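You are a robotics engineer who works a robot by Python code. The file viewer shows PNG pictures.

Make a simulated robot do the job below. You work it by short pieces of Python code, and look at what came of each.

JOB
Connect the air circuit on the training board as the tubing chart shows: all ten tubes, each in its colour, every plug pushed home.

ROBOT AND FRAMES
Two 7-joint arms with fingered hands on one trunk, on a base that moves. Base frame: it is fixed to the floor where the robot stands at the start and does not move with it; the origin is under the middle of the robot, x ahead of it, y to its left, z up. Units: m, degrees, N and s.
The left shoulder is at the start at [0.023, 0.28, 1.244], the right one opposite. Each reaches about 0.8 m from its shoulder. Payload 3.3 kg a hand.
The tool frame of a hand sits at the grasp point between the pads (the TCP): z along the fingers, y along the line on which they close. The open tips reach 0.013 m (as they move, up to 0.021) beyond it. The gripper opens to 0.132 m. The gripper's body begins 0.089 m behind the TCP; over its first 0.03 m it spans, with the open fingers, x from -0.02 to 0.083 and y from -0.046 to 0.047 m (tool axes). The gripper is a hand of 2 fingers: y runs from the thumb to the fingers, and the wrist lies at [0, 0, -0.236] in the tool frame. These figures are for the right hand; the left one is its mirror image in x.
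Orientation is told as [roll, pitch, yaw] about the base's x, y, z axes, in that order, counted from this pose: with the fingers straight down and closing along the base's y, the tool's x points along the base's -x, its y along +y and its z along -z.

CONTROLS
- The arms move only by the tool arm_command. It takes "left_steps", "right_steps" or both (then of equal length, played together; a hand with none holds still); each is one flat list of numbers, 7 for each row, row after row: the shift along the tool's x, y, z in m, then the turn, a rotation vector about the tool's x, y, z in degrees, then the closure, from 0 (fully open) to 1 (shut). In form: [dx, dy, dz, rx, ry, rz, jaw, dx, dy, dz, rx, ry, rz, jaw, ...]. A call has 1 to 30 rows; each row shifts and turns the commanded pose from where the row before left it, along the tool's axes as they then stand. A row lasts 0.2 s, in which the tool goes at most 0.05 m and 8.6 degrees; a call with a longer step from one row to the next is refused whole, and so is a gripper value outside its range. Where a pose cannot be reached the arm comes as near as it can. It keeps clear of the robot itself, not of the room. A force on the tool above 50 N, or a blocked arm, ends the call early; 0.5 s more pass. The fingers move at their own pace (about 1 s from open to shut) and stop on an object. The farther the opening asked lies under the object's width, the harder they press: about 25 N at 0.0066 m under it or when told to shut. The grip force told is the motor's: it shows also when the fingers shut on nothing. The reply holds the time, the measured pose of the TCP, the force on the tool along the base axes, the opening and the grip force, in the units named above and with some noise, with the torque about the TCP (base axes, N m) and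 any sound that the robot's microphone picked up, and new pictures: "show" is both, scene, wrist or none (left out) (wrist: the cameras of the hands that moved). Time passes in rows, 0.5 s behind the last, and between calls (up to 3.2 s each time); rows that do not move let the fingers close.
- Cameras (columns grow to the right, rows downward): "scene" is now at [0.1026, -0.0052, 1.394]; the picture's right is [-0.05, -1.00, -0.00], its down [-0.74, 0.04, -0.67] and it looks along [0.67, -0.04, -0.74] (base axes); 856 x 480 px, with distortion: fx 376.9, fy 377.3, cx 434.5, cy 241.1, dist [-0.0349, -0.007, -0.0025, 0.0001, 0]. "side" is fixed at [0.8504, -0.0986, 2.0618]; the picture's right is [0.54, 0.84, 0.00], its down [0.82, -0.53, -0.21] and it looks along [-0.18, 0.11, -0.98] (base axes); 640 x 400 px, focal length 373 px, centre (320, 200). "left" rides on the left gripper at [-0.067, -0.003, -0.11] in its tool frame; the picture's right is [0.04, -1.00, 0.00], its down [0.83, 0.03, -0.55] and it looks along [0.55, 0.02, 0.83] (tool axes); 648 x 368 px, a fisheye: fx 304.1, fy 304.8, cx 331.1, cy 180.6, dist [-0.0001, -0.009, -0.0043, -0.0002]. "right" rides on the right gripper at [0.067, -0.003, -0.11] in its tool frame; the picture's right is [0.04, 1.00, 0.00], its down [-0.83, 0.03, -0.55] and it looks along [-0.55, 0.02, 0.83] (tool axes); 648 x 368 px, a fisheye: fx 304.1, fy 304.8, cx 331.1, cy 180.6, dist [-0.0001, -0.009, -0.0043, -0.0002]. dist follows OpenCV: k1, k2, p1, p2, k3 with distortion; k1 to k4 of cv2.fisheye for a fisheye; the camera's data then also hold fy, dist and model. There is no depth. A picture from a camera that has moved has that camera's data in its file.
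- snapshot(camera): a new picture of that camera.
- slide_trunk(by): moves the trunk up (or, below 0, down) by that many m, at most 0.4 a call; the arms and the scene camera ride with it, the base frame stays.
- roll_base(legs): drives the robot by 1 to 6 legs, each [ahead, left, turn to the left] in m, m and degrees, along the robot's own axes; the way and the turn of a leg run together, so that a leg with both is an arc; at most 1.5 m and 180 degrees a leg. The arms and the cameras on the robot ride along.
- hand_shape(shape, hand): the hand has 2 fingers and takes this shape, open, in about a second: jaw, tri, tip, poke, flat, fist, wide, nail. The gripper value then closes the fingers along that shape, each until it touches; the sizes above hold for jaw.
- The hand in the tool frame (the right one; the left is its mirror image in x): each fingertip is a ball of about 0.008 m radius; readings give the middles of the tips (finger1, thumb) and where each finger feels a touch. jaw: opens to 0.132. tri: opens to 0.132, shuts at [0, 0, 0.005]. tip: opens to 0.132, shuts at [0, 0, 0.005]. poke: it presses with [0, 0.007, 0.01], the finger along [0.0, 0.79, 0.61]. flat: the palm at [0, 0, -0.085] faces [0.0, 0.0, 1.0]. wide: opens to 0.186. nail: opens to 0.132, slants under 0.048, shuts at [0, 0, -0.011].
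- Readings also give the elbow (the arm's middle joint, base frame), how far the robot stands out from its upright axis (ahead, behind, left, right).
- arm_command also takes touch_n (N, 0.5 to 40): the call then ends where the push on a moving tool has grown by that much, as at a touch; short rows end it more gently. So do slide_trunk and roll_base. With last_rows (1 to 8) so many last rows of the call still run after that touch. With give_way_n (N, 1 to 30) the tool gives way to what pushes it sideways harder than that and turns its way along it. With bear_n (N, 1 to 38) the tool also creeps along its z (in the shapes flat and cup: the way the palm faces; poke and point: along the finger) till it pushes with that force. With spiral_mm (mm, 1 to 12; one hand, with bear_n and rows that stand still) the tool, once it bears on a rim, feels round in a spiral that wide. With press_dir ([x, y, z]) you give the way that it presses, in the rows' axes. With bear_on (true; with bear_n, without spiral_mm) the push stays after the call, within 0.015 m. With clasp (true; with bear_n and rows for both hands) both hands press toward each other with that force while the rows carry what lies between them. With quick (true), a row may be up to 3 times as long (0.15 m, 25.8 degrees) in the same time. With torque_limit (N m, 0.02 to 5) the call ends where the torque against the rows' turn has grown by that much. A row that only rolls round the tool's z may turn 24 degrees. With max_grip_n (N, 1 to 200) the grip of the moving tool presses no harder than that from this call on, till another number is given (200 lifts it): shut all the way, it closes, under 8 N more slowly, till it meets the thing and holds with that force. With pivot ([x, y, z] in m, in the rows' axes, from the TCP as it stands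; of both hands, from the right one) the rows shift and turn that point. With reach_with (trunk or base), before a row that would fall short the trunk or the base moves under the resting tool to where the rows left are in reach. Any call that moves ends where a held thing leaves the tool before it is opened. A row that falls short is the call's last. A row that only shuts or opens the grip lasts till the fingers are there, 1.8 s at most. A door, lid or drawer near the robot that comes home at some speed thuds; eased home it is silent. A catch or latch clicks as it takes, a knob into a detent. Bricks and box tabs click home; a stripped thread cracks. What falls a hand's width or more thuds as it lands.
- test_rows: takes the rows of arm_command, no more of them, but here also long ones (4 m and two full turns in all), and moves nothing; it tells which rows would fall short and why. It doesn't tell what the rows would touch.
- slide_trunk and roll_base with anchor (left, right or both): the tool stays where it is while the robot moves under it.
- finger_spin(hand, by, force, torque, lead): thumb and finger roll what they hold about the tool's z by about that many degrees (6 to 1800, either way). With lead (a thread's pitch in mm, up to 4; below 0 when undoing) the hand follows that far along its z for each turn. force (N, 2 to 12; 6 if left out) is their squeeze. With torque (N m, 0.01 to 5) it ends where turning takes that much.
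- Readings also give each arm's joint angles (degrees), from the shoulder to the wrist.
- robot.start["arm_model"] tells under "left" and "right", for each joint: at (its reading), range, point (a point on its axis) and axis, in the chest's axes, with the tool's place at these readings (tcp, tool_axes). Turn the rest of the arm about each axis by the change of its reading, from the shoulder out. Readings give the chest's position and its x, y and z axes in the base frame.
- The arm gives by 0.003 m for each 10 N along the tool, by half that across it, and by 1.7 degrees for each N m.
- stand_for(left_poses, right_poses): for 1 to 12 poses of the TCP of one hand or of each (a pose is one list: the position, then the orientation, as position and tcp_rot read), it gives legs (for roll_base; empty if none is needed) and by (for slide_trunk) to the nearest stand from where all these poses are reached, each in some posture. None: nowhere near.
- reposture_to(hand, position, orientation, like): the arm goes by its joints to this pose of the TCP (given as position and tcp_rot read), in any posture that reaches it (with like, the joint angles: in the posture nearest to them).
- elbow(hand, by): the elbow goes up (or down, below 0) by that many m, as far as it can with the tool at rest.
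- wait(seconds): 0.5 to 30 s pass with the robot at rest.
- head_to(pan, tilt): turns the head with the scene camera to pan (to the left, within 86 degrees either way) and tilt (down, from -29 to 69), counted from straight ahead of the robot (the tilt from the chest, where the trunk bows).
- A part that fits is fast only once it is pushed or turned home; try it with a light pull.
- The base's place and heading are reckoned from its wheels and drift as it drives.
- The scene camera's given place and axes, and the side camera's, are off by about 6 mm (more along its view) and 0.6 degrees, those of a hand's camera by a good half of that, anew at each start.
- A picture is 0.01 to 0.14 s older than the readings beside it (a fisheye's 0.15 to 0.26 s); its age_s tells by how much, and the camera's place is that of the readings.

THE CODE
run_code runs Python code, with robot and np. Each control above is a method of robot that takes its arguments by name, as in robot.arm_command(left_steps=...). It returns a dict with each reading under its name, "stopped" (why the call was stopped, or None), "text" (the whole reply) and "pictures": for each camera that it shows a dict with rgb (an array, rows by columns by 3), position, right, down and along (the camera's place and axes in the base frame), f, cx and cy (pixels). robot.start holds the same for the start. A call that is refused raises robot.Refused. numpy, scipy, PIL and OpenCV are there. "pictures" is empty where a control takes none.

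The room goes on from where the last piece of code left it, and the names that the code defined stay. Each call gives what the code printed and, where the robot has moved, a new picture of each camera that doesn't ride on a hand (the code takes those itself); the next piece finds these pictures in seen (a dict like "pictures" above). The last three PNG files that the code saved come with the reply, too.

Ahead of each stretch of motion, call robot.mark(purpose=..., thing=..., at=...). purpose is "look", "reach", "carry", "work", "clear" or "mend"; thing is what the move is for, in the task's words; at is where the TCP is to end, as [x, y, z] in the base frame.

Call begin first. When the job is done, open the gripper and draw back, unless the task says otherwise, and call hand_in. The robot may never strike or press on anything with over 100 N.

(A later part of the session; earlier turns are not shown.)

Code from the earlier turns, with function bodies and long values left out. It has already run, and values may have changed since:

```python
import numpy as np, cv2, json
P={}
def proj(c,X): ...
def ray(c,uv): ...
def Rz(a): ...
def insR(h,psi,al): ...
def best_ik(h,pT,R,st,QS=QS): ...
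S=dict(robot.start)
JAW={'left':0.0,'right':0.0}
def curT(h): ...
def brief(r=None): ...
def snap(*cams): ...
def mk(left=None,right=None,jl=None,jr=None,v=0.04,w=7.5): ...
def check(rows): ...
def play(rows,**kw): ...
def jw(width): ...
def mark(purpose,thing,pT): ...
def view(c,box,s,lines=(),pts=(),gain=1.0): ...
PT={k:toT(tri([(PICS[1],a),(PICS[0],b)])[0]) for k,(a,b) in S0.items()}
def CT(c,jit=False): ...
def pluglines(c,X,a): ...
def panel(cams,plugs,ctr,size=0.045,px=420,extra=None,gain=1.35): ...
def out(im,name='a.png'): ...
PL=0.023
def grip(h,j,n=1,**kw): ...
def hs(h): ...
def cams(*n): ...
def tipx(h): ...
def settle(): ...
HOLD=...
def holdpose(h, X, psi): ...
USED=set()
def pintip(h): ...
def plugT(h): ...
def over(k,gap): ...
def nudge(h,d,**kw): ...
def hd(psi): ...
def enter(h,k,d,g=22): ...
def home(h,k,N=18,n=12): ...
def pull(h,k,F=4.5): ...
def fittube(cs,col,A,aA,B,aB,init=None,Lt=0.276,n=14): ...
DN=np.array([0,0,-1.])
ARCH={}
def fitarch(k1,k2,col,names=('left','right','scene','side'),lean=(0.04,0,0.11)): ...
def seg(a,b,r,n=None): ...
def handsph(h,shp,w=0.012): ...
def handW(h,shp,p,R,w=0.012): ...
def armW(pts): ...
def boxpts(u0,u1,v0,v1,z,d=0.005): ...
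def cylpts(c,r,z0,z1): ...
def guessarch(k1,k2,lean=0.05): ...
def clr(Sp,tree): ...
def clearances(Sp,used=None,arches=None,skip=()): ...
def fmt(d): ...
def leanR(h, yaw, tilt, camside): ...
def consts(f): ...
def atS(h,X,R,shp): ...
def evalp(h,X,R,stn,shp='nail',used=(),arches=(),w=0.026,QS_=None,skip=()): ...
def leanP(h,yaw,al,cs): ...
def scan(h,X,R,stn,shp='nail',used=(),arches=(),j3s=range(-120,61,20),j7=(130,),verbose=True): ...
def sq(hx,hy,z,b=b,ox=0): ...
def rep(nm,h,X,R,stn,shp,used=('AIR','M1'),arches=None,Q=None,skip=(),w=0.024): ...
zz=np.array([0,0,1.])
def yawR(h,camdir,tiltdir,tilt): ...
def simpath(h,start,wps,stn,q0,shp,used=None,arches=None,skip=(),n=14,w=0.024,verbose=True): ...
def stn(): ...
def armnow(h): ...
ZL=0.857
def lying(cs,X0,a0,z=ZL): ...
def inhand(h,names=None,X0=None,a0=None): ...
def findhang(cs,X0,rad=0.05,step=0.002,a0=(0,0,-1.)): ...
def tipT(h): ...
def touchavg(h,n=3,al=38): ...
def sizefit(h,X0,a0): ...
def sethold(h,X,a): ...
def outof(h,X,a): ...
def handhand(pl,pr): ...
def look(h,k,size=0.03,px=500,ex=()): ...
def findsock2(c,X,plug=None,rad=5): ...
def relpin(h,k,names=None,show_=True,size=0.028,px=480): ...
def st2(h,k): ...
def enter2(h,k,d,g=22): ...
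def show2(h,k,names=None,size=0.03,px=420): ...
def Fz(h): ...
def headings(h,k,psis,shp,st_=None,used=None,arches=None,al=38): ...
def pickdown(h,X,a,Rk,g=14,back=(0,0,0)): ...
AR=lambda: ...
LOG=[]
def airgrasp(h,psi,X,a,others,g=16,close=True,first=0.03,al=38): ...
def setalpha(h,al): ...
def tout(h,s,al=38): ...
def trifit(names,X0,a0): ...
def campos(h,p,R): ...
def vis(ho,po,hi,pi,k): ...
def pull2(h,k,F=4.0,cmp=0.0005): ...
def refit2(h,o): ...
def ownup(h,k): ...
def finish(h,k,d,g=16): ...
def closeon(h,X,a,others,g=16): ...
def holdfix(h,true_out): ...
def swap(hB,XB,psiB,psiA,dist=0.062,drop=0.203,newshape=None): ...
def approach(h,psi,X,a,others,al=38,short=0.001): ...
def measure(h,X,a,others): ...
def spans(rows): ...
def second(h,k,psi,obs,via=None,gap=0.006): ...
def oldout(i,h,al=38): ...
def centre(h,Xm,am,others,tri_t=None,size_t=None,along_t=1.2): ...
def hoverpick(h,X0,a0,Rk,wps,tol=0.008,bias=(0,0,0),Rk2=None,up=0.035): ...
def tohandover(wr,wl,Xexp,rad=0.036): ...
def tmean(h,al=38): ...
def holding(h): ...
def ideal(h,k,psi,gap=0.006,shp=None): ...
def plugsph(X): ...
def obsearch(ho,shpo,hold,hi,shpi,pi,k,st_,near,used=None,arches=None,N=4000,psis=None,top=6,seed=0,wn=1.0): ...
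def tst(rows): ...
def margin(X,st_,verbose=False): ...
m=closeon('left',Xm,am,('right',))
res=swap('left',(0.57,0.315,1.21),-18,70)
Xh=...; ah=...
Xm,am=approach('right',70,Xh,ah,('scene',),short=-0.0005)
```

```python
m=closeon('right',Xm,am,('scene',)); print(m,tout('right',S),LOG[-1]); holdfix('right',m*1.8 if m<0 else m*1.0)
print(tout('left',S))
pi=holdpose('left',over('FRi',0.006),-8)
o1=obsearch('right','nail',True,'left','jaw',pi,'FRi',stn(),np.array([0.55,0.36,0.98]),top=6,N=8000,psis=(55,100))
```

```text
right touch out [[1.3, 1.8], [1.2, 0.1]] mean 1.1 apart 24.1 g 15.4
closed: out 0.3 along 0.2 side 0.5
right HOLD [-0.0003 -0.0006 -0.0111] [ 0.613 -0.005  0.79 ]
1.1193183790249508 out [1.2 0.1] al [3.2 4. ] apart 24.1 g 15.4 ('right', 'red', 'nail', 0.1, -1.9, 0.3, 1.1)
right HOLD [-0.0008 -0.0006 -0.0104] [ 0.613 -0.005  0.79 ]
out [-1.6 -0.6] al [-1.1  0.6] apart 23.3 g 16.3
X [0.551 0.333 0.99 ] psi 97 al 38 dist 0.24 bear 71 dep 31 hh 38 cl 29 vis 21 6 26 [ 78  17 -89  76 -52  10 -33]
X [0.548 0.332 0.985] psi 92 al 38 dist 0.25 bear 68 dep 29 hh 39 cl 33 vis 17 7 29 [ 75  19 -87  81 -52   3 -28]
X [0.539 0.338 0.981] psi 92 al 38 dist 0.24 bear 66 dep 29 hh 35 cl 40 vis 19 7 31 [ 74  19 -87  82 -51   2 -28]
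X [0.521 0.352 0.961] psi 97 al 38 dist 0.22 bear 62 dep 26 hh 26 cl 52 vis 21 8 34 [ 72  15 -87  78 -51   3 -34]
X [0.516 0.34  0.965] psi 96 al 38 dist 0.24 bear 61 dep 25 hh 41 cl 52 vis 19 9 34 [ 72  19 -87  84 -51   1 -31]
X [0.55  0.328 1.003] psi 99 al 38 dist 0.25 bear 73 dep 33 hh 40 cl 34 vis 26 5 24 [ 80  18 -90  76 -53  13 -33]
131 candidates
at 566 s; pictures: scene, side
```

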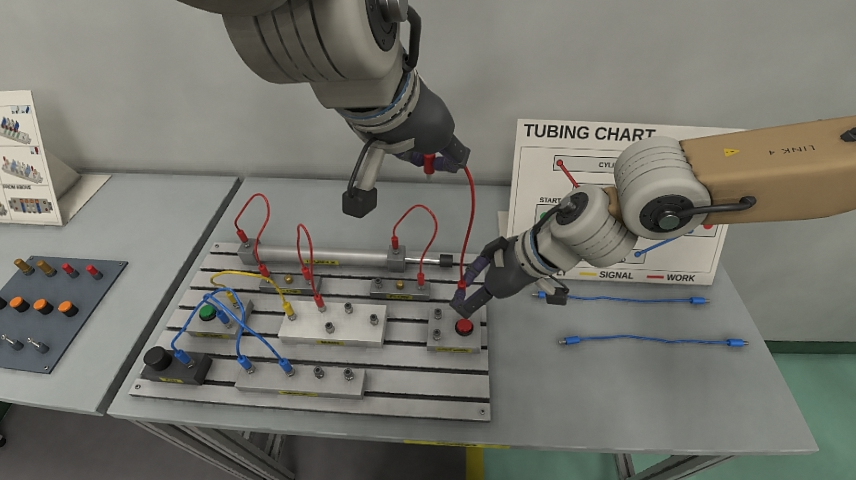

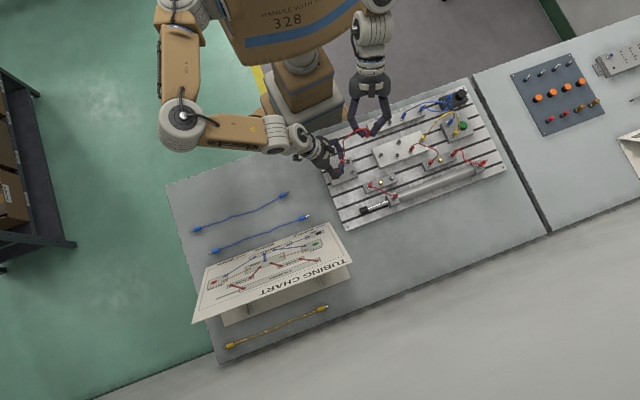

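```python
wl=[holdpose('left',(0.612,0.385,1.10),-12),holdpose('left',over('FRi',0.045),-8),holdpose('left',over('FRi',0.006),-8)]
wr=[holdpose('right',(0.545,0.334,0.985),92)]
vis('right',wr[-1],'left',wl[-1],'FRi')
simpath('left',curT('left'),wl,stn(),S['left_joint angles'],'jaw',list(USED),AR(),skip=('FRi',),n=6,w=0.012)
rows=mk(left=wl,right=wr,v=0.022,w=4); r=check(rows); spans(rows)
```

```text
vis [25. 21. 17.] dist 0.25 bearing 68 off-axis 27 vert -14
[0.567 0.314 1.215] e0.000 [122  -1 -93  94 -73  -6  75] | H wall 403 chart 301 board 308 plugs 285 tubes 188 | A wall 495 chart 468 board 459 plugs 441 tubes 369
[0.59  0.352 1.168] e0.000 [113   4 -94  97 -73 -14  72] | H wall 381 chart 281 board 265 plugs 233 tubes 140 | A wall 474 chart 440 board 408 plugs 385 tubes 309
[0.608 0.381 1.115] e0.000 [103   8 -94  96 -73 -24  68] | H wall 364 chart 266 board 210 plugs 176 tubes 97 | A wall 457 chart 414 board 354 plugs 328 tubes 250
[0.621 0.401 1.057] e0.000 [ 91  10 -91  92 -71 -34  60] | H wall 351 chart 254 board 152 plugs 121 tubes 66 | A wall 445 chart 388 board 295 plugs 269 tubes 193
[0.63  0.415 0.994] e0.000 [ 76  13 -84  86 -65 -45  44] | H wall 342 chart 241 board 91 plugs 70 tubes 29 | A wall 431 chart 363 board 232 plugs 207 tubes 137
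[0.631 0.417 0.931] e0.000 [ 62  13 -79  80 -49 -52  23] | H wall 341 chart 227 board 32 plugs 42 tubes 30 | A wall 435 chart 339 board 169 plugs 149 tubes 95
17 rows: every row is in reach
left fingertips at the last pose, as now bent (base frame): [[0.705, 0.262, 0.926], [0.712, 0.284, 0.927]]
right fingertips at the last pose, as now bent (base frame): [[0.593, 0.211, 0.985], [0.617, 0.206, 0.986]]
span [224, 215, 205, 194, 184, 173, 163, 153, 144, 136, 130, 126, 123, 121, 120, 122, 124] min hh 0.038
at 566 s; pictures: scene, side
```

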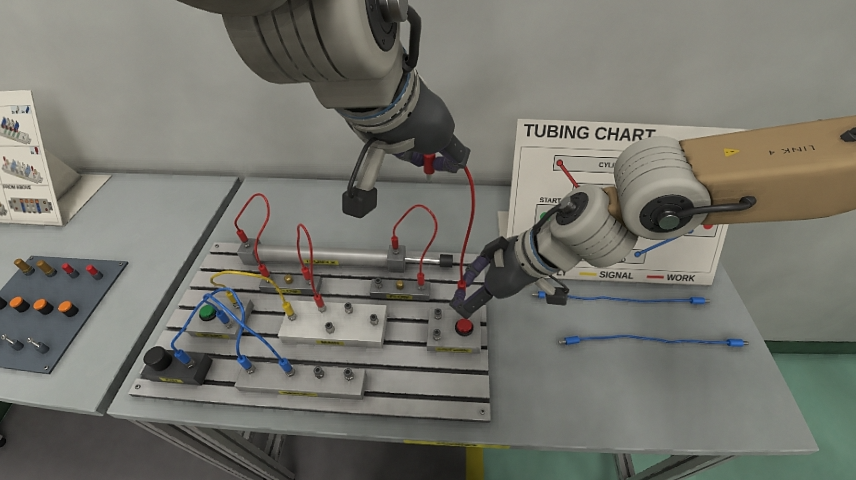

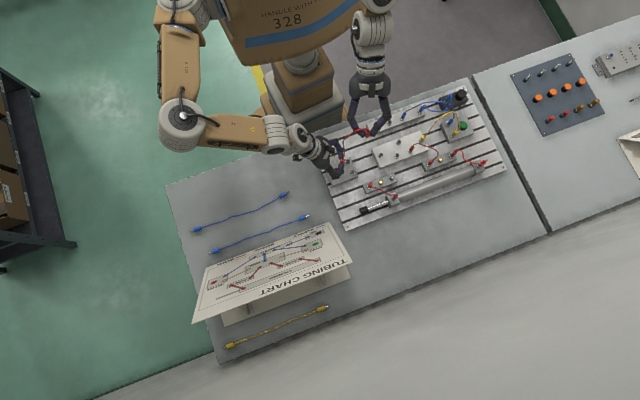

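```python
mark('carry','red tube',wl[-1][0]); play(rows); settle(); snap('left','right','scene'); print(tout('left',S),'|',tout('right',S))
H0=HOLD['left']; refit2('left','right'); d=relpin('left','FRi')
```

```text
out [-0.2  0.8] al [ 0.  -0.3] apart 23.5 g 15.8 | out [2.4 1.9] al [3.3 2.9] apart 24.1 g 15.7
left plug vs tips mm: out 2.5 along 2.1 side 0.6 | alpha 39.5 side -0.6
left HOLD [ 0.0006 -0.0006  0.0074] [-0.636 -0.011  0.771]
  left score 0.88 sock shift [0.2 0.  0.3] lateral 0.3 up 5.0 bearing -11
  right score 0.83 sock shift [ 1.9 -0.7  0.1] lateral -11.3 up 60.0 bearing 71
left FRi pin-socket [-15.7   3.7  28. ] +- [0.5 0.3 0.5] model [ 3.6 -0.9  4.3] axis [-0.022  0.008 -1.   ]
at 571 s; pictures: scene, side, a.png
```

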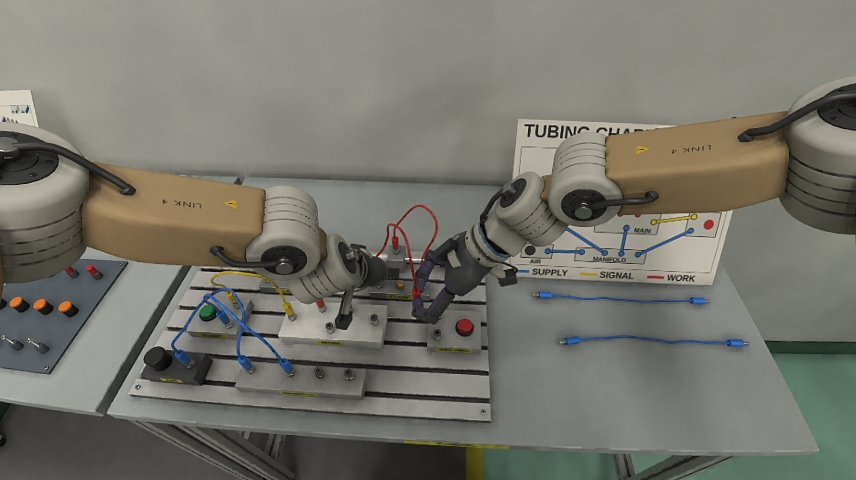

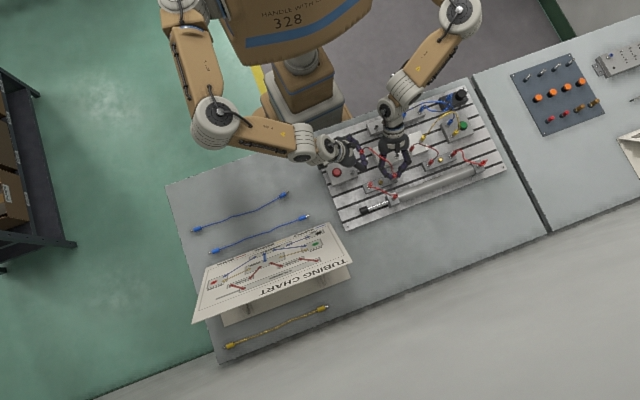

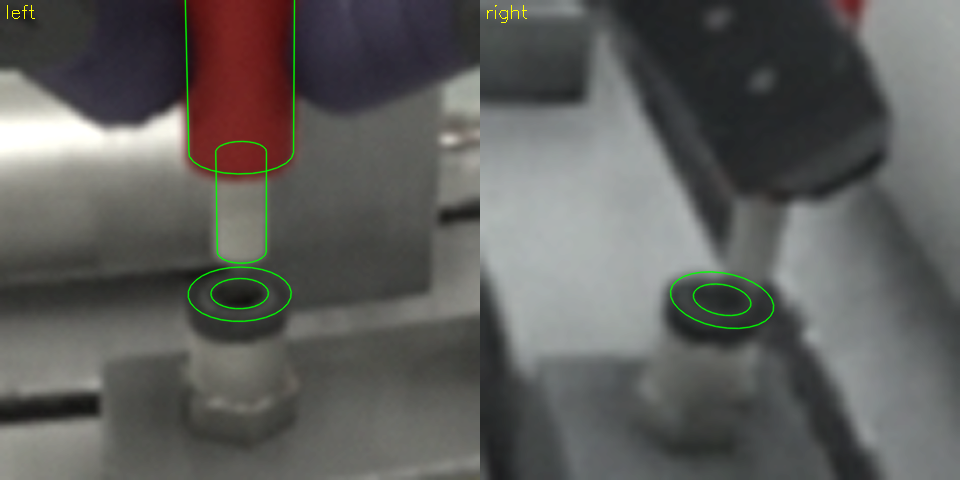

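```python
def rect(c,ctr,half=0.022,px=440,gain=1.5):
    C=c['position']; v=ctr-C; v/=np.linalg.norm(v); e1=np.cross(v,zz); e1/=np.linalg.norm(e1); e2=np.cross(e1,v)
    g=(np.arange(px)+0.5)/px*2*half-half; G=ctr+g[None,:,None]*e1-g[:,None,None]*e2
    uv=proj(c,G.reshape(-1,3)).reshape(px,px,2).astype(np.float32)
    im=cv2.remap(c['rgb'],uv[...,0],uv[...,1],cv2.INTER_CUBIC); im=np.clip(im*gain,0,255).astype(np.uint8)
    s=px/(2*half)*1e-3
    for i in range(-20,21):
        x=int(round(px/2+i*s)); cv2.line(im,(x,px-1),(x,px-(14 if i%5==0 else 6)),(0,255,0),1)
    cv2.putText(im,'%s b%.0f d%.0f'%(c['cam'],np.degrees(np.arctan2(v[1],v[0])),np.degrees(np.arcsin(-v[2]))),(5,18),0,0.55,(255,255,0),1)
    return im,e1,e2
def eye(k,names=('left','right'),half=0.022,px=440):
    global EYE; o=[rect(c,PT[k]+0.004*zz,half,px) for c in cams(*names)]; EYE=o; out(np.hstack([x[0] for x in o]))
def eyed(l1,l2,up,i=0):
    """lateral offsets (mm, pin minus socket) in the two views; up = tip above socket centre in view i"""
    A=np.array([EYE[0][1],EYE[1][1],EYE[i][2]]); d=np.linalg.solve(A,np.array([l1,l2,up]))*1e-3; print((d*1e3).round(1)); return d
eye('FRi')
```

```text
at 571 s; pictures: a.png
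```

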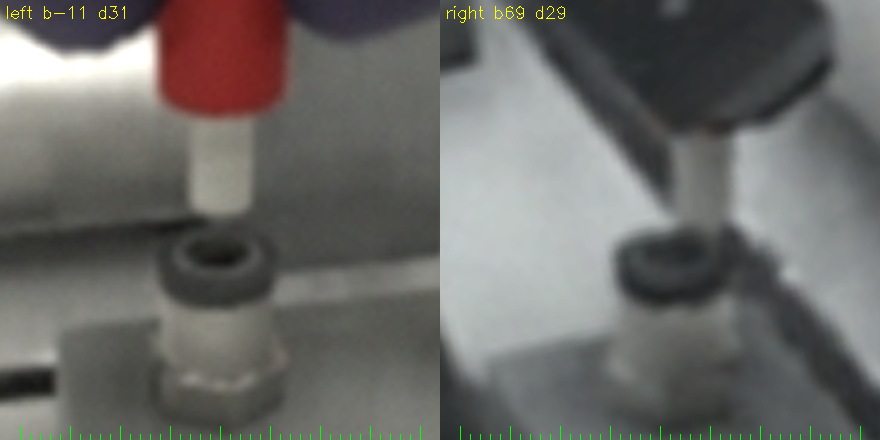

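```python
d=eyed(0.35,3.0,5.0); ok=finish('left','FRi',d,g=16); print(ok,tout('left',S))
```

```text
[ 2.9 -0.9  4. ]
STOP stopped in row 8 (left hand): the force on the tool changed by as much as was asked; the commanded pose now lies on the row's line, as far along as the tool got
left FRi pin-socket [-0.1  0.1 -3.7] F [ 0.3  0.1 -2.4] g 15.8 w 0.0099 touch [[0.0, 0.0061, 0.0035], [0.0003, -0.0066, 0.0038]] heard None
own view: lateral -0.2 depth -6.3 score 0.91
heard snap None
left pin-socket mm [  3.6   0.  -16. ] F [-0.9877  0.9028 12.47  ] w 0.0109 g 16.3 touch [[0.0005, 0.0057, 0.0041], [0.001, -0.0072, 0.0038]]
out [0.2 0.7] al [ 0.3 -0.8] apart 23.3 g 16.3 [-0.6, 1.6, 18.6]
pull FRi F0 18.6 -> -3.6 heard None
True out [-0.   0.4] al [-1.   0.4] apart 24.0 g 16.3
at 578 s; pictures: scene, side, a.png, b.png
```

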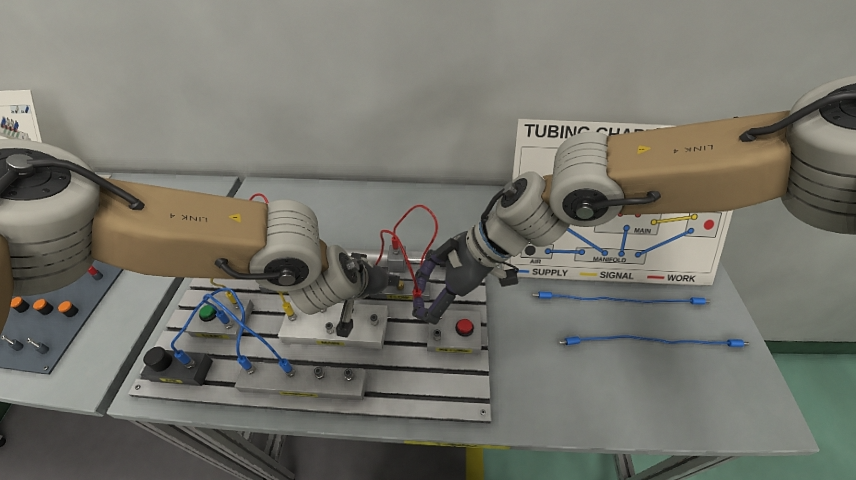

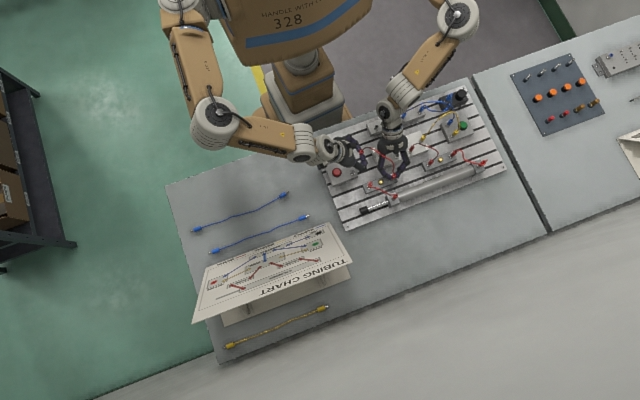

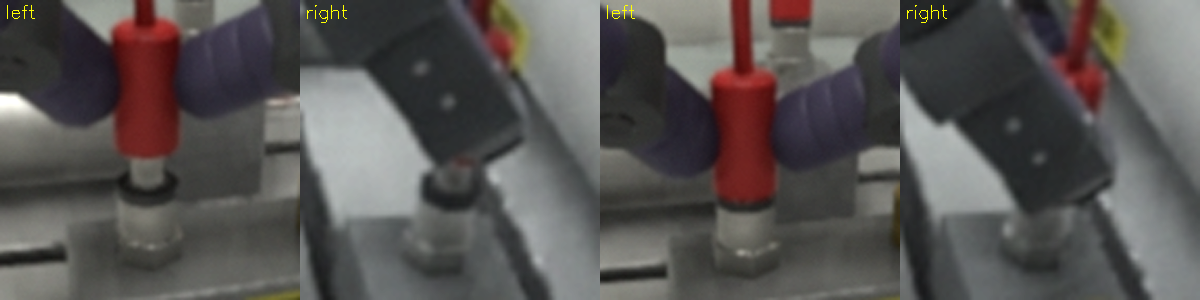

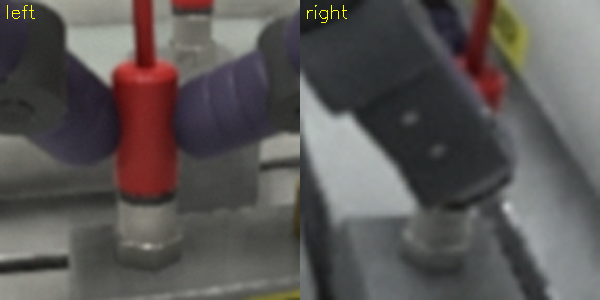

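```python
snap('scene','side')
A=PT['FRi']+[0,0,PL/2]; Bp,Ba=plugT('right')
qt=fittube(cams('scene','side','right'),'red',A,DN,Bp,Ba,(A+Bp)/2+[0.01,-0.01,0.1]); print(qt[::5].round(3))
c=CT(P['scene']); out(view(c,(330,180,530,350),4.5,[proj(c,qt)]))
pi=holdpose('right',over('MArr',0.006),76)
o2=obsearch('left','jaw',False,'right','nail',pi,'MArr',stn(),np.array([0.53,0.45,0.99]),arches=AR()+[guessarch('FRi','MArr',0.03)],top=8,N=12000)
```

```text
[[0.633 0.417 0.919]
 [0.636 0.411 0.953]
 [0.628 0.401 0.985]
 [0.608 0.396 1.013]
 [0.597 0.384 1.043]
 [0.584 0.364 1.065]
 [0.558 0.347 1.053]
 [0.545 0.336 1.024]]
X [0.519 0.501 0.998] psi -12 al 42 dist 0.23 bear -22 dep 34 hh 28 cl 31 vis 22 4 9 [  82   37 -100  128  -63  -53   61]
X [0.506 0.473 1.014] psi -31 al 47 dist 0.23 bear -26 dep 35 hh 28 cl 51 vis 33 4 9 [ 60  50 -75 131 -46 -45  13]
X [0.446 0.394 0.963] psi -53 al 43 dist 0.22 bear -11 dep 24 hh 37 cl 59 vis 31 6 10 [ 51  42 -76 126 -44 -37  -8]
X [0.505 0.502 1.004] psi -10 al 41 dist 0.24 bear -19 dep 34 hh 35 cl 32 vis 20 3 9 [  93   29 -111  132  -67  -52   81]
X [0.518 0.504 1.007] psi -22 al 42 dist 0.24 bear -29 dep 35 hh 37 cl 29 vis 25 5 9 [ 71  47 -85 129 -55 -46  33]
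X [0.496 0.469 1.009] psi -44 al 42 dist 0.24 bear -31 dep 36 hh 32 cl 51 vis 28 5 9 [ 65  51 -77 126 -48 -29   6]
X [0.528 0.519 1.002] psi -4 al 42 dist 0.23 bear -23 dep 36 hh 41 cl 23 vis 31 4 9 [  92   30 -110  127  -68  -53   82]
X [0.505 0.47  1.014] psi -52 al 47 dist 0.23 bear -39 dep 36 hh 32 cl 44 vis 33 6 9 [ 60  55 -73 121 -42 -17 -11]
305 candidates
at 578 s; pictures: a.png
```

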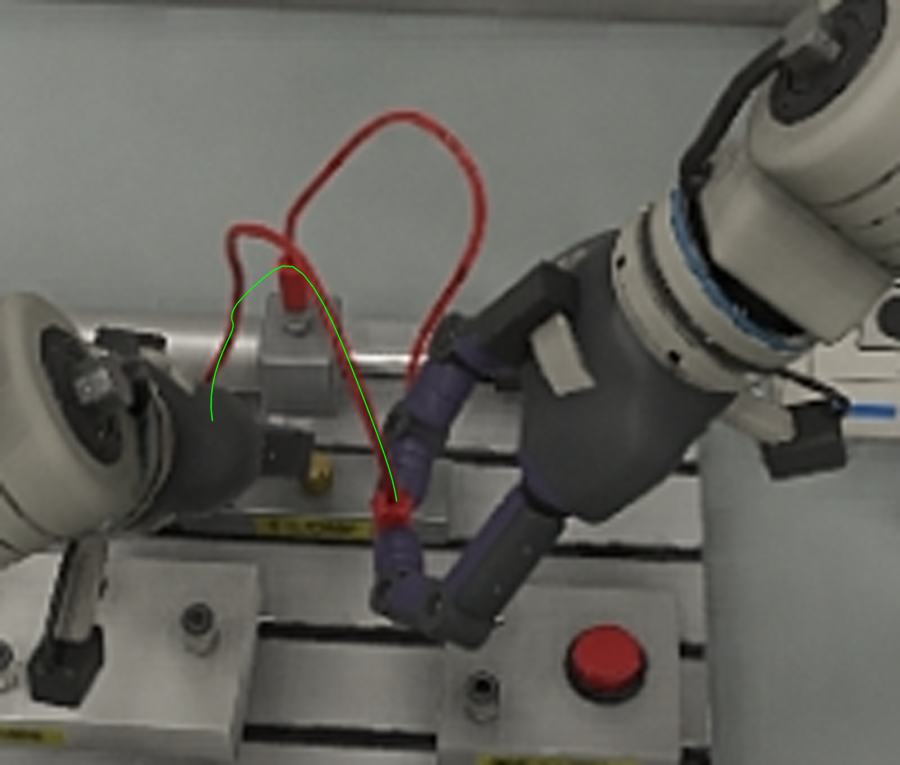

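```python
def stagger(first,wf,sec,ws,delay,vf=0.018,vs=0.015,w=4.5,jf=None,js=None):
    a=mk(**{first:wf,'j'+first[0]:jf},v=vf,w=w)[first]; b=mk(**{sec:ws,'j'+sec[0]:js},v=vs,w=w)[sec]
    z=lambda n,j:np.c_[np.zeros((n,6)),np.full(n,j)]
    b=np.vstack([z(delay,b[0,6]),b]); n=max(len(a),len(b))
    return {first:np.vstack([a,z(n-len(a),a[-1,6])]),sec:np.vstack([b,z(n-len(b),b[-1,6])])}
pl,Rl=curT('left'); Ro=insR('left',-17,42)
wl=[(pl-0.014*hd(-8)+0.008*zz,Rl),(np.array([0.575,0.445,0.975]),insR('left',-12,40)),(atS('left',(0.517,0.494,1.002),Ro,'jaw'),Ro)]
wr=[holdpose('right',(0.558,0.41,0.972),84),holdpose('right',over('MArr',0.028),76),holdpose('right',over('MArr',0.006),76)]
GA=AR()+[guessarch('FRi','MArr',0.03)]
simpath('left',curT('left'),wl,stn(),S['left_joint angles'],'jaw',list(USED),AR(),skip=('FRi',),n=6,w=0.022)
simpath('right',curT('right'),wr+[holdpose('right',over('MArr',-0.013),76)],stn(),S['right_joint angles'],'nail',list(USED),AR(),skip=('MArr',),n=6,w=0.012)
rows=stagger('left',wl,'right',wr,5,jf=jw(0.022)); check(rows); spans(rows)
JAW['left']=0.8; vis('left',wl[-1],'right',wr[-1],'MArr'); JAW['left']=1.0
```

```text
[0.63  0.417 0.913] e0.000 [ 71  12 -97  79 -43 -44  35] | H wall 341 chart 220 board 15 plugs 35 tubes 28 | A wall 438 chart 333 board 151 plugs 132 tubes 86
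[0.605 0.423 0.934] e0.000 [ 61  17 -78  89 -53 -55  28] | H wall 367 chart 241 board 39 plugs 35 tubes 16 | A wall 456 chart 363 board 173 plugs 145 tubes 108
[0.586 0.436 0.962] e0.000 [ 56  20 -67  99 -65 -60  29] | H wall 384 chart 269 board 62 plugs 47 tubes 8 | A wall 470 chart 399 board 197 plugs 164 tubes 120
[0.565 0.452 0.982] e0.000 [ 57  25 -67 109 -72 -58  37] | H wall 404 chart 300 board 82 plugs 49 tubes 19 | A wall 489 chart 435 board 205 plugs 178 tubes 129
[0.541 0.472 0.996] e0.000 [ 62  32 -72 119 -74 -55  45] | H wall 428 chart 332 board 96 plugs 57 tubes 27 | A wall 514 chart 473 board 226 plugs 191 tubes 140
[0.514 0.495 1.005] e0.000 [ 64  40 -74 128 -72 -53  46] | H wall 455 chart 368 board 105 plugs 73 tubes 37 | A wall 543 chart 512 board 244 plugs 205 tubes 153
[0.545 0.338 0.977] e0.000 [  83   19 -101   83  -40    9  -20] | H wall 373 chart 183 board 93 plugs 76 tubes 34 | A wall 372 chart 211 board 209 plugs 221 tubes 146
[0.55  0.372 0.972] e0.000 [ 77  13 -91  76 -48   3 -23] | H wall 370 chart 190 board 88 plugs 72 tubes 35 | A wall 374 chart 215 board 200 plugs 206 tubes 127
[0.556 0.406 0.965] e0.000 [ 73   7 -85  69 -51  -3 -25] | H wall 365 chart 201 board 78 plugs 61 tubes 47 | A wall 373 chart 222 board 193 plugs 192 tubes 111
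[0.565 0.444 0.958] e0.000 [ 70  -2 -80  59 -51  -9 -26] | H wall 360 chart 221 board 71 plugs 51 tubes 59 | A wall 378 chart 238 board 188 plugs 179 tubes 103
[0.571 0.465 0.945] e0.000 [ 67  -7 -78  50 -49 -13 -29] | H wall 357 chart 231 board 57 plugs 39 tubes 37 | A wall 381 chart 242 board 179 plugs 166 tubes 96
[0.571 0.465 0.908] e0.000 [ 63 -10 -77  42 -45 -11 -36] | H wall 357 chart 218 board 21 plugs 14 tubes 39 | A wall 384 chart 227 board 144 plugs 133 tubes 75
17 rows: every row is in reach
left fingertips at the last pose, as now bent (base frame): [[0.603, 0.363, 1.004], [0.615, 0.384, 1.004]]
right fingertips at the last pose, as now bent (base frame): [[0.643, 0.332, 0.936], [0.665, 0.322, 0.936]]
span [127, 118, 111, 107, 107, 104, 98, 92, 90, 92, 94, 92, 86, 83, 87, 96, 101] min hh 0.019
vis [33. 29. 24.] dist 0.23 bearing -23 off-axis 23 vert -21
at 578 s; pictures: scene, side
```

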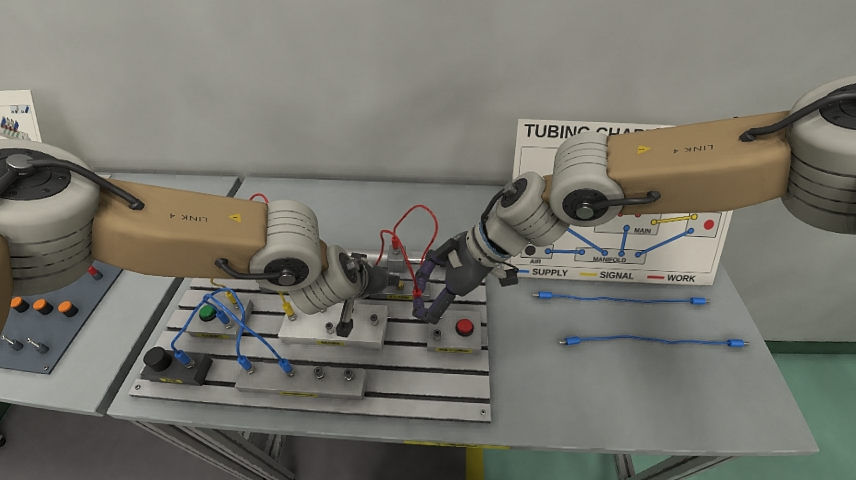

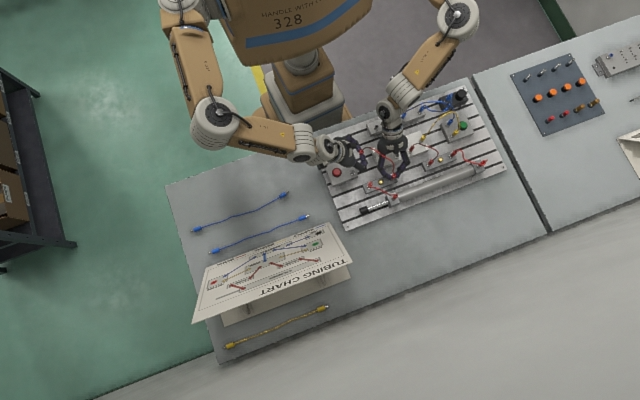

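```python
wl=[(pl-0.014*hd(-8)+0.008*zz,Rl),(np.array([0.57,0.433,0.977]),insR('left',-12,40)),(atS('left',(0.513,0.492,1.004),Ro,'jaw'),Ro)]
mark('clear','red plug',wl[-1][0]); grip('left',jw(0.022),n=1)
rows=stagger('left',wl,'right',wr,7); spans(rows)
mark('carry','red tube',wr[-1][0]); play(rows); settle(); snap('left','right','scene'); print(tout('right',S))
print('own',ownup('right','MArr'),'model',(pintip('right')-PT['MArr'])*1e3); eye('MArr',('right','left'))
```

```text
span [126, 117, 108, 101, 97, 98, 104, 109, 111, 113, 114, 110, 101, 94, 88, 86, 91, 99, 104] min hh 0.019
out [2.2 2.2] al [3.8 1.7] apart 24.4 g 15.1
own (np.float64(0.08509274474301733), np.float64(6.120972365028465), np.float64(0.8797269170591813)) model [0.816  0.3132 5.4652]
at 584 s; pictures: scene, side, a.png
```

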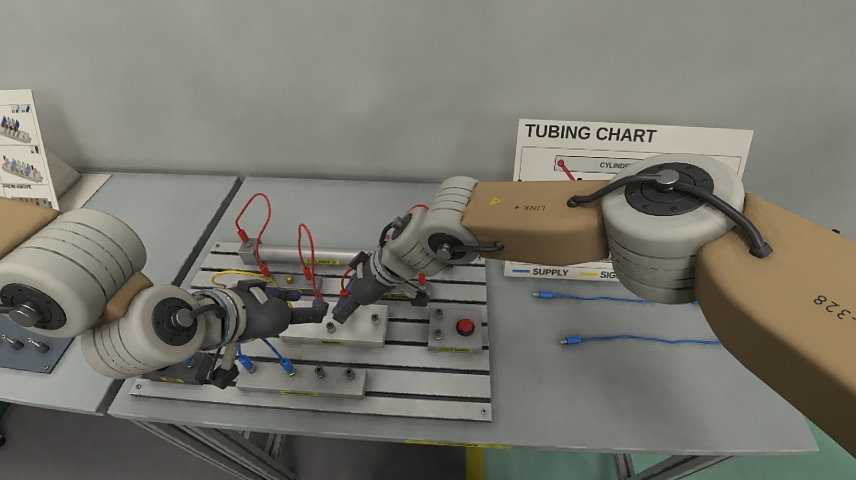

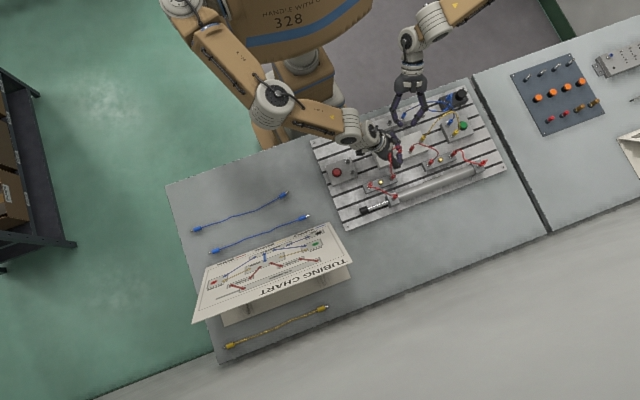

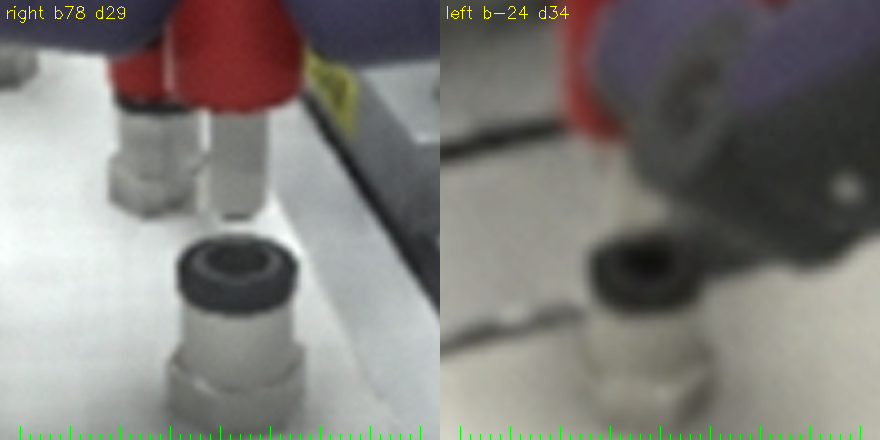

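```python
d=eyed(0.0,-1.9,5.5); ok=finish('right','MArr',d,g=17); print(ok,tout('right',S))
```

```text
[0.4 1.9 5.2]
STOP stopped in row 9 (right hand): the force on the tool changed by as much as was asked; the commanded pose now lies on the row's line, as far along as the tool got
right MArr pin-socket [-1.3  0.2 -4.8] F [-1.3  0.  -0.2] g 16.7 w 0.0074 touch [[0.0008, 0.0055, -0.0064], [-0.0003, -0.0068, -0.0089]] heard None
own view: lateral 0.5 depth -3.8 score 0.88
heard snap None
right pin-socket mm [  1.9   0.4 -15.3] F [-1.2694 -1.0921 11.85  ] w 0.0105 g 17.0 touch [[0.0018, 0.0055, -0.0069], [0.0012, -0.007, -0.0078]]
out [2.2 2. ] al [5.6 3.7] apart 24.6 g 17.0 [-2.9, -1.7, 15.7]
pull MArr F0 15.7 -> -0.1 heard None
False out [2.7 1.8] al [4.9 2.4] apart 23.7 g 17.2
at 591 s; pictures: scene, side, a.png, b.png
```

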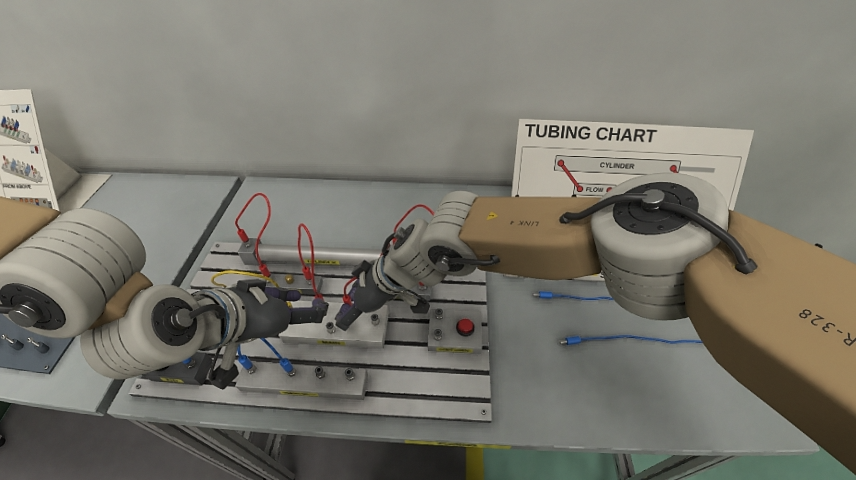

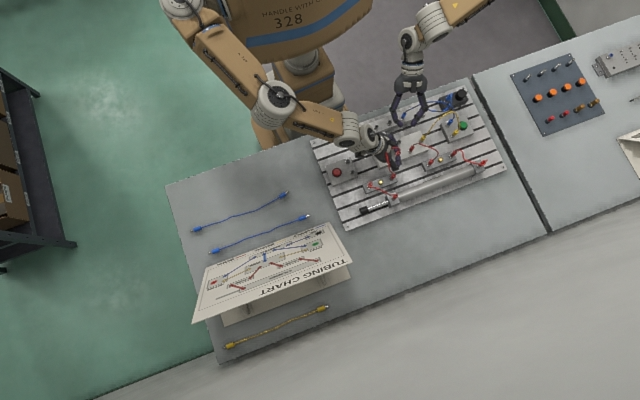

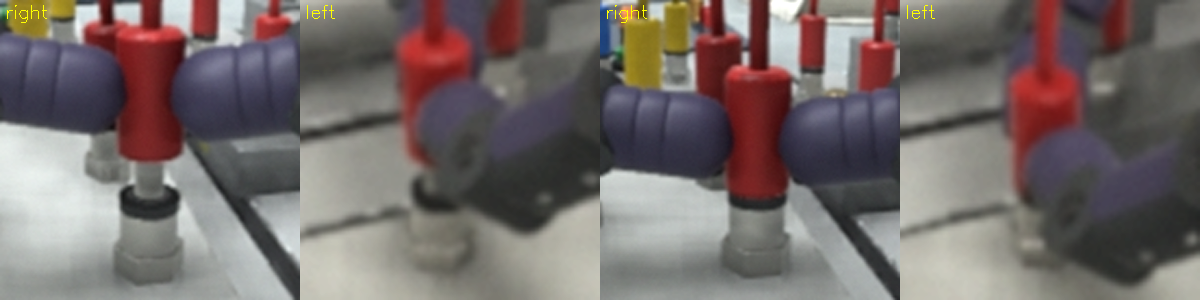

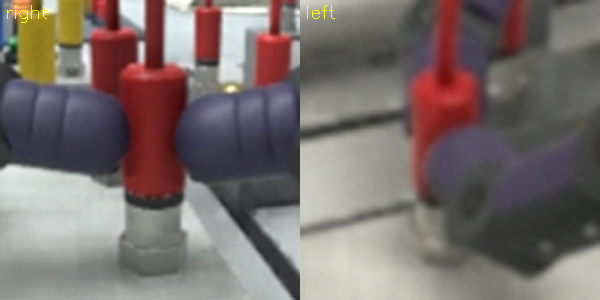

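```python
nudge('right',zz*0.002,v=0.004); print('heard' in S['text'],Fz('right'),S['right_contact_force'],tout('right',S)); snap('left','right','scene','side')
out(panel(cams('right','left'),[],PT['MArr']+[0,0,0.008],size=0.03,px=300))
```

```text
False -3.3999999999999995 [-1.5, -2.1, -3.4] out [1.2 1.5] al [4.  2.5] apart 23.6 g 17.0
at 592 s; pictures: scene, side, a.png
```

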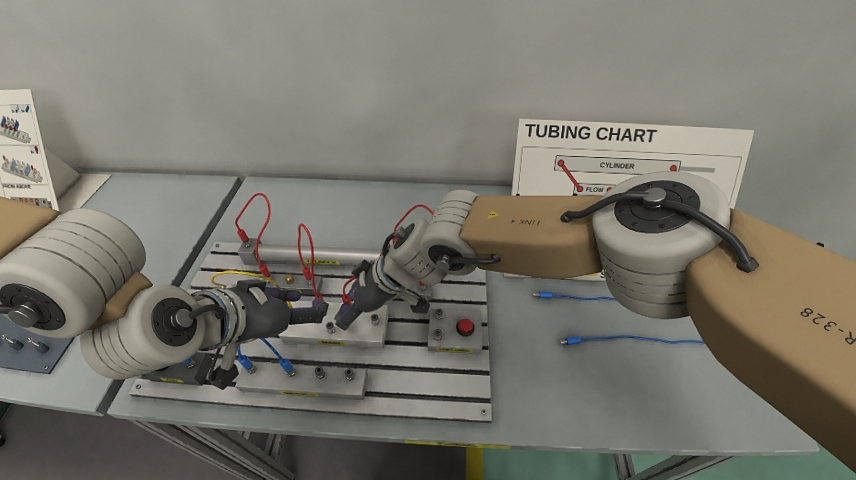

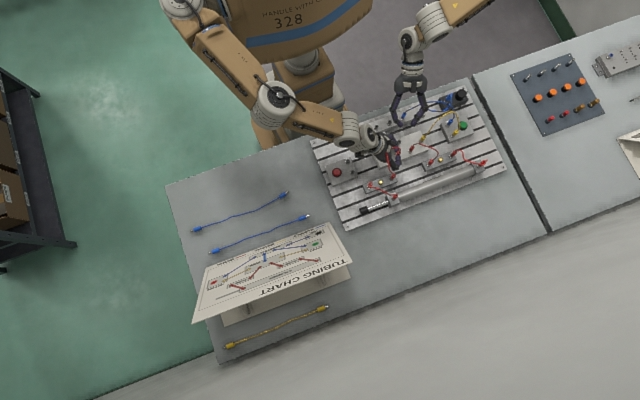

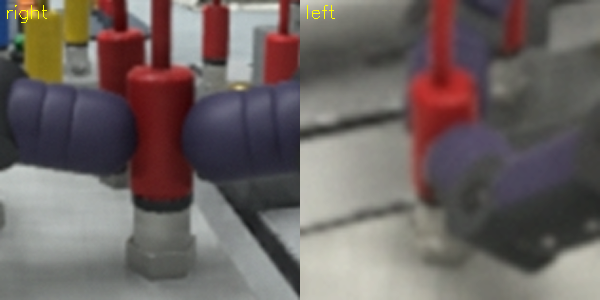

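```python
USED.add('MArr'); ARCH[('FRi','MArr')]=guessarch('FRi','MArr',0.03)
COL='yellow'
c=CT(P['side'])
Xr,ar=lying([c],np.array([0.936,-0.247,ZL]),np.array([0,-1.,0])); print(Xr,ar)
Xl,al_=lying([c],np.array([0.93,0.05,ZL]),np.array([0,1.,0])); print(Xl,al_)
L=[proj(c,np.array([[0.976,-0.295,0.851],[0.976,0.3,0.851]])),proj(c,np.array([[0.88,-0.248,0.851],[0.88,0.177,0.851]]))]+pluglines(c,Xr,ar)
out(view(c,(170,220,370,380),5,L))
for k_ in ['Y2r','Y2l','PLUGS','TUBES']:
    if k_ in globals(): print(k_,globals()[k_])
print(S['text'][-1500:])
```

```text
[ 0.9349 -0.2436  0.857 ] [-0.0169 -0.9999 -0.    ]
[0.9338 0.0521 0.857 ] [ 0.0472  0.9989 -0.    ]
time: 592.0
left_position: [0.6035, 0.3741, 1.0088]
left_tcp_rot: [0.0, 41.9, 151.2]
left_contact_force: [-0.2, 0.7, -1.2]
left_torque: [-0.05, 0.04, -0.01]
left_grip_width: 0.0217
left_finger_force: 0.1
left_shape: jaw
left_fingertips: [[-0.0002, 0.0179, 0.0051], [-0.0001, -0.0206, 0.0043]]
left_joint angles: [98.2, 35.1, -121.7, 131.3, -42.2, -50.3, 55.7]
left_elbow: [0.4874, 0.6553, 1.3386]
right_position: [0.6559, 0.3323, 0.9096]
right_tcp_rot: [0.5, -37.7, 64.4]
right_contact_force: [-1.5, -2.1, -3.4]
right_torque: [0.07, -0.01, -0.02]
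right_grip_width: 0.0059
right_finger_force: 17.0
right_shape: nail
right_fingertips: [[-0.0005, 0.0109, -0.0106], [-0.0003, -0.0127, -0.0115]]
right_touch: [[0.001, 0.0062, -0.0067], [0.0001, -0.0074, -0.0086]]
right_joint angles: [76.9, -11.0, -115.7, 51.1, -25.9, 5.4, -0.9]
right_elbow: [0.4485, 0.0261, 1.243]
right joints allow a turn about the tool's z of: [190.0, -80.0]
trunk travel left (down, up): [-0.599, 0.162]
robot x, y, heading: [0.1765, 0.2565, -5.2]
stands out: [0.527, 0.29, 0.501, 0.34]
chest position: [0.1846, 0.2533, 1.3169]
chest axes: [[0.9955, -0.0938, -0.0097], [0.0938, 0.9956, -0.0012], [0.0097, 0.0003, 1.0]]
head pan, tilt: [-3.0, 47.4]
at 592 s; pictures: a.png
```

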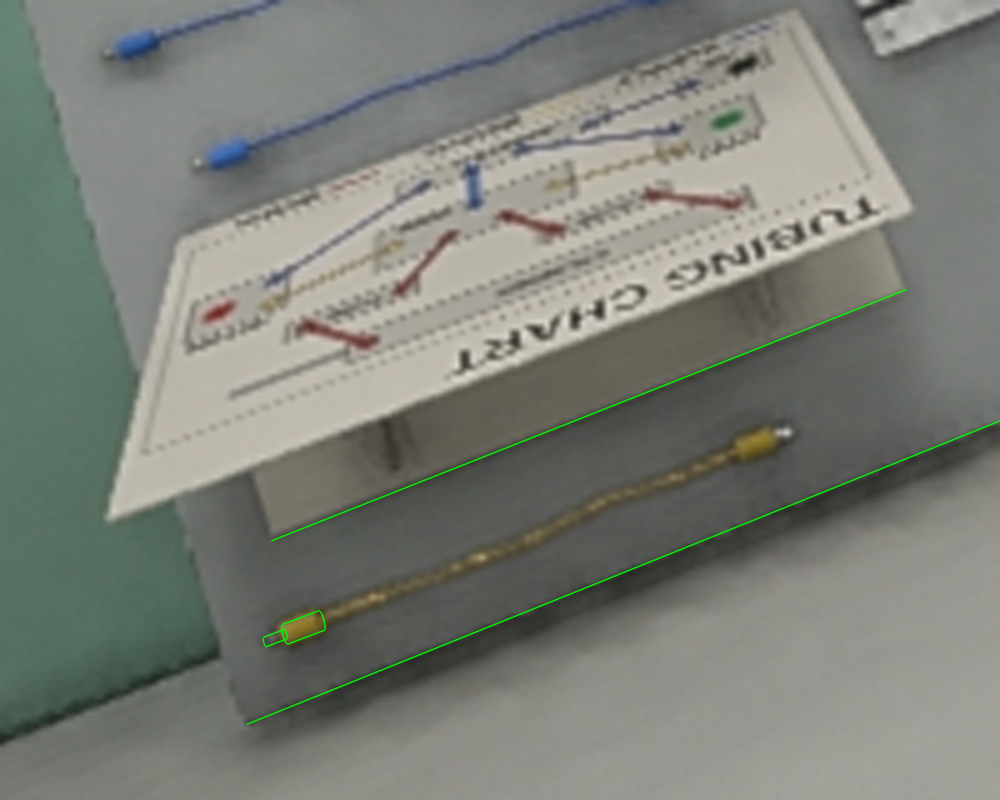

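```python
c=CT(P['side']); print(c['position'])
def bp(c,uv,z):
    rr=ray(c,uv); rr=rr[1] if isinstance(rr,tuple) else rr; rr=np.array(rr).ravel(); return c['position']+rr*(z-c['position'][2])/rr[2]
g=c['rgb'].astype(float)
for x in (110,130,150,170,190,205):
    col=g[330:400,x]; gr=col[:,1]-col[:,0]; dk=col.sum(1)
    i=np.argmin(dk); print(x,330+i,bp(c,np.array([[x,330+i]],float),0.0).round(3),bp(c,np.array([[x,331+i]],float),0.0).round(3))
Xr=np.array([0.935,-0.2445,ZL])
for psi in (46,51,56):
    for al in (38,42,46,50):
        R=insR('right',psi,al); p=atS('right',Xr+0.003*zz,R,'nail'); Hs=handW('right','nail',p,R,0.028)
        print(psi,al,fmt(clearances(Hs)),'cam',campos('right',p,R).round(3),'low %.3f'%(Hs[:,2]-Hs[:,3]).min())
```

```text
[0.8497 0.0848 2.0652]
Traceback (most recent call last):
  File "code233", line 7, in <module>
    i=np.argmin(dk); print(x,330+i,bp(c,np.array([[x,330+i]],float),0.0).round(3),bp(c,np.array([[x,331+i]],float),0.0).round(3))
                                   ~~^^^^^^^^^^^^^^^^^^^^^^^^^^^^^^^^^^^
  File "code233", line 3, in bp
    rr=ray(c,uv); rr=rr[1] if isinstance(rr,tuple) else rr; rr=np.array(rr).ravel(); return c['position']+rr*(z-c['position'][2])/rr[2]
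  File "code3", line 23, in ray
    x=(uv[0]-c['cx'])/f; y=(uv[1]-c['cy'])/fy
                            ~~^^^
IndexError: index 1 is out of bounds for axis 0 with size 1
at 592 s; pictures: none, as the robot has not moved
```

```python
def basecl(s):
    Rb=Rz(np.radians(s[2]))[:2,:2]; l=Rb.T@(np.array([0.41,-0.25])-s[:2]); dl=np.linalg.norm(np.maximum(np.abs(l)-0.27,0))-0.03
    col=0.373-(s[0]+0.09*(abs(np.cos(np.radians(s[2])))+abs(np.sin(np.radians(s[2])))))
    return dl*1e3,col*1e3
R=insR('right',53,44); p=atS('right',Xr+0.003*zz,R,'nail')
for s in [(0.235,0.06,45),(0.228,0.03,35),(0.228,0.04,35),(0.23,0.03,28),(0.23,0.04,22),(0.225,0.03,45)]:
    for cz in (1.18,1.244,1.315):
        q,e,er,pts=best_ik('right',p,R,(*s,cz),[[60,60,-90,40,-40,20,0]])
        print(s,cz,'leg %.0f col %.0f'%basecl(np.array(s)),'e%.3f'%e,np.round(q).astype(int),'elb',pts[3].round(2),fmt(clearances(armW(pts))))
```

```text
(0.235, 0.06, 45) 1.18 leg 43 col 11 e0.000 [ 19 100 -87  69  27  34   8] elb [ 0.65 -0.33  1.2 ] wall 83 chart 68 board 404 plugs 452 tubes 446
(0.235, 0.06, 45) 1.244 leg 43 col 11 e0.000 [  3  88 -75  56  33  34  10] elb [ 0.66 -0.32  1.21] wall 83 chart 68 board 450 plugs 490 tubes 469
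(0.235, 0.06, 45) 1.315 leg 43 col 11 e0.000 [  3  70 -63  34  21  44  -1] elb [ 0.65 -0.3   1.19] wall 83 chart 54 board 504 plugs 537 tubes 502
(0.228, 0.03, 35) 1.18 leg 34 col 20 e0.000 [ 45  84 -67  66 -28  29 -24] elb [ 0.61 -0.39  1.15] wall 83 chart 63 board 453 plugs 514 tubes 519
(0.228, 0.03, 35) 1.244 leg 34 col 20 e0.000 [ 38  76 -68  55 -20  32 -26] elb [ 0.62 -0.37  1.17] wall 83 chart 59 board 495 plugs 548 tubes 539
(0.228, 0.03, 35) 1.315 leg 34 col 20 e0.000 [ 38  60 -76  30 -11  42 -26] elb [ 0.63 -0.32  1.19] wall 83 chart 47 board 546 plugs 588 tubes 562
(0.228, 0.04, 35) 1.18 leg 42 col 20 e0.000 [ 45  84 -68  64 -28  30 -25] elb [ 0.61 -0.39  1.15] wall 83 chart 61 board 445 plugs 505 tubes 510
(0.228, 0.04, 35) 1.244 leg 42 col 20 e0.000 [ 38  76 -68  53 -20  34 -26] elb [ 0.62 -0.36  1.17] wall 83 chart 57 board 488 plugs 540 tubes 531
(0.228, 0.04, 35) 1.315 leg 42 col 20 e0.000 [ 39  59 -79  26  -9  45 -24] elb [ 0.63 -0.31  1.18] wall 83 chart 44 board 536 plugs 579 tubes 551
(0.23, 0.03, 28) 1.18 leg 32 col 21 e0.000 [ 62  70 -73  54 -42  27 -35] elb [ 0.61 -0.39  1.13] wall 83 chart 64 board 470 plugs 537 tubes 547
(0.23, 0.03, 28) 1.244 leg 32 col 21 e0.000 [ 56  62 -75  41 -33  32 -37] elb [ 0.62 -0.36  1.16] wall 83 chart 57 board 510 plugs 569 tubes 566
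(0.23, 0.03, 28) 1.315 leg 32 col 21 e0.005 [ 49  42 -98   6   0  53 -12] elb [ 0.62 -0.28  1.16] wall 89 chart 38 board 498 plugs 556 tubes 529
(0.23, 0.04, 22) 1.18 leg 36 col 26 e0.000 [ 74  55 -85  36 -44  34 -39] elb [ 0.61 -0.35  1.13] wall 83 chart 55 board 475 plugs 547 tubes 562
(0.23, 0.04, 22) 1.244 leg 36 col 26 e0.000 [  67   47 -101   24  -21   46  -25] elb [ 0.61 -0.32  1.15] wall 83 chart 43 board 515 plugs 574 tubes 564
(0.23, 0.04, 22) 1.315 leg 36 col 26 e0.024 [  58   45 -107   25   -1   41  -11] elb [ 0.6  -0.32  1.19] wall 109 chart 50 board 540 plugs 601 tubes 574
(0.225, 0.03, 45) 1.18 leg 29 col 21 e0.000 [ 23 100 -81  73  15  31   2] elb [ 0.64 -0.36  1.2 ] wall 83 chart 68 board 427 plugs 479 tubes 476
(0.225, 0.03, 45) 1.244 leg 29 col 21 e0.000 [  9  88 -73  61  21  31   3] elb [ 0.65 -0.35  1.21] wall 83 chart 68 board 471 plugs 515 tubes 498
(0.225, 0.03, 45) 1.315 leg 29 col 21 e0.000 [  9  72 -68  41  17  39  -3] elb [ 0.65 -0.32  1.2 ] wall 83 chart 59 board 524 plugs 560 tubes 529
at 592 s; pictures: none, as the robot has not moved
```

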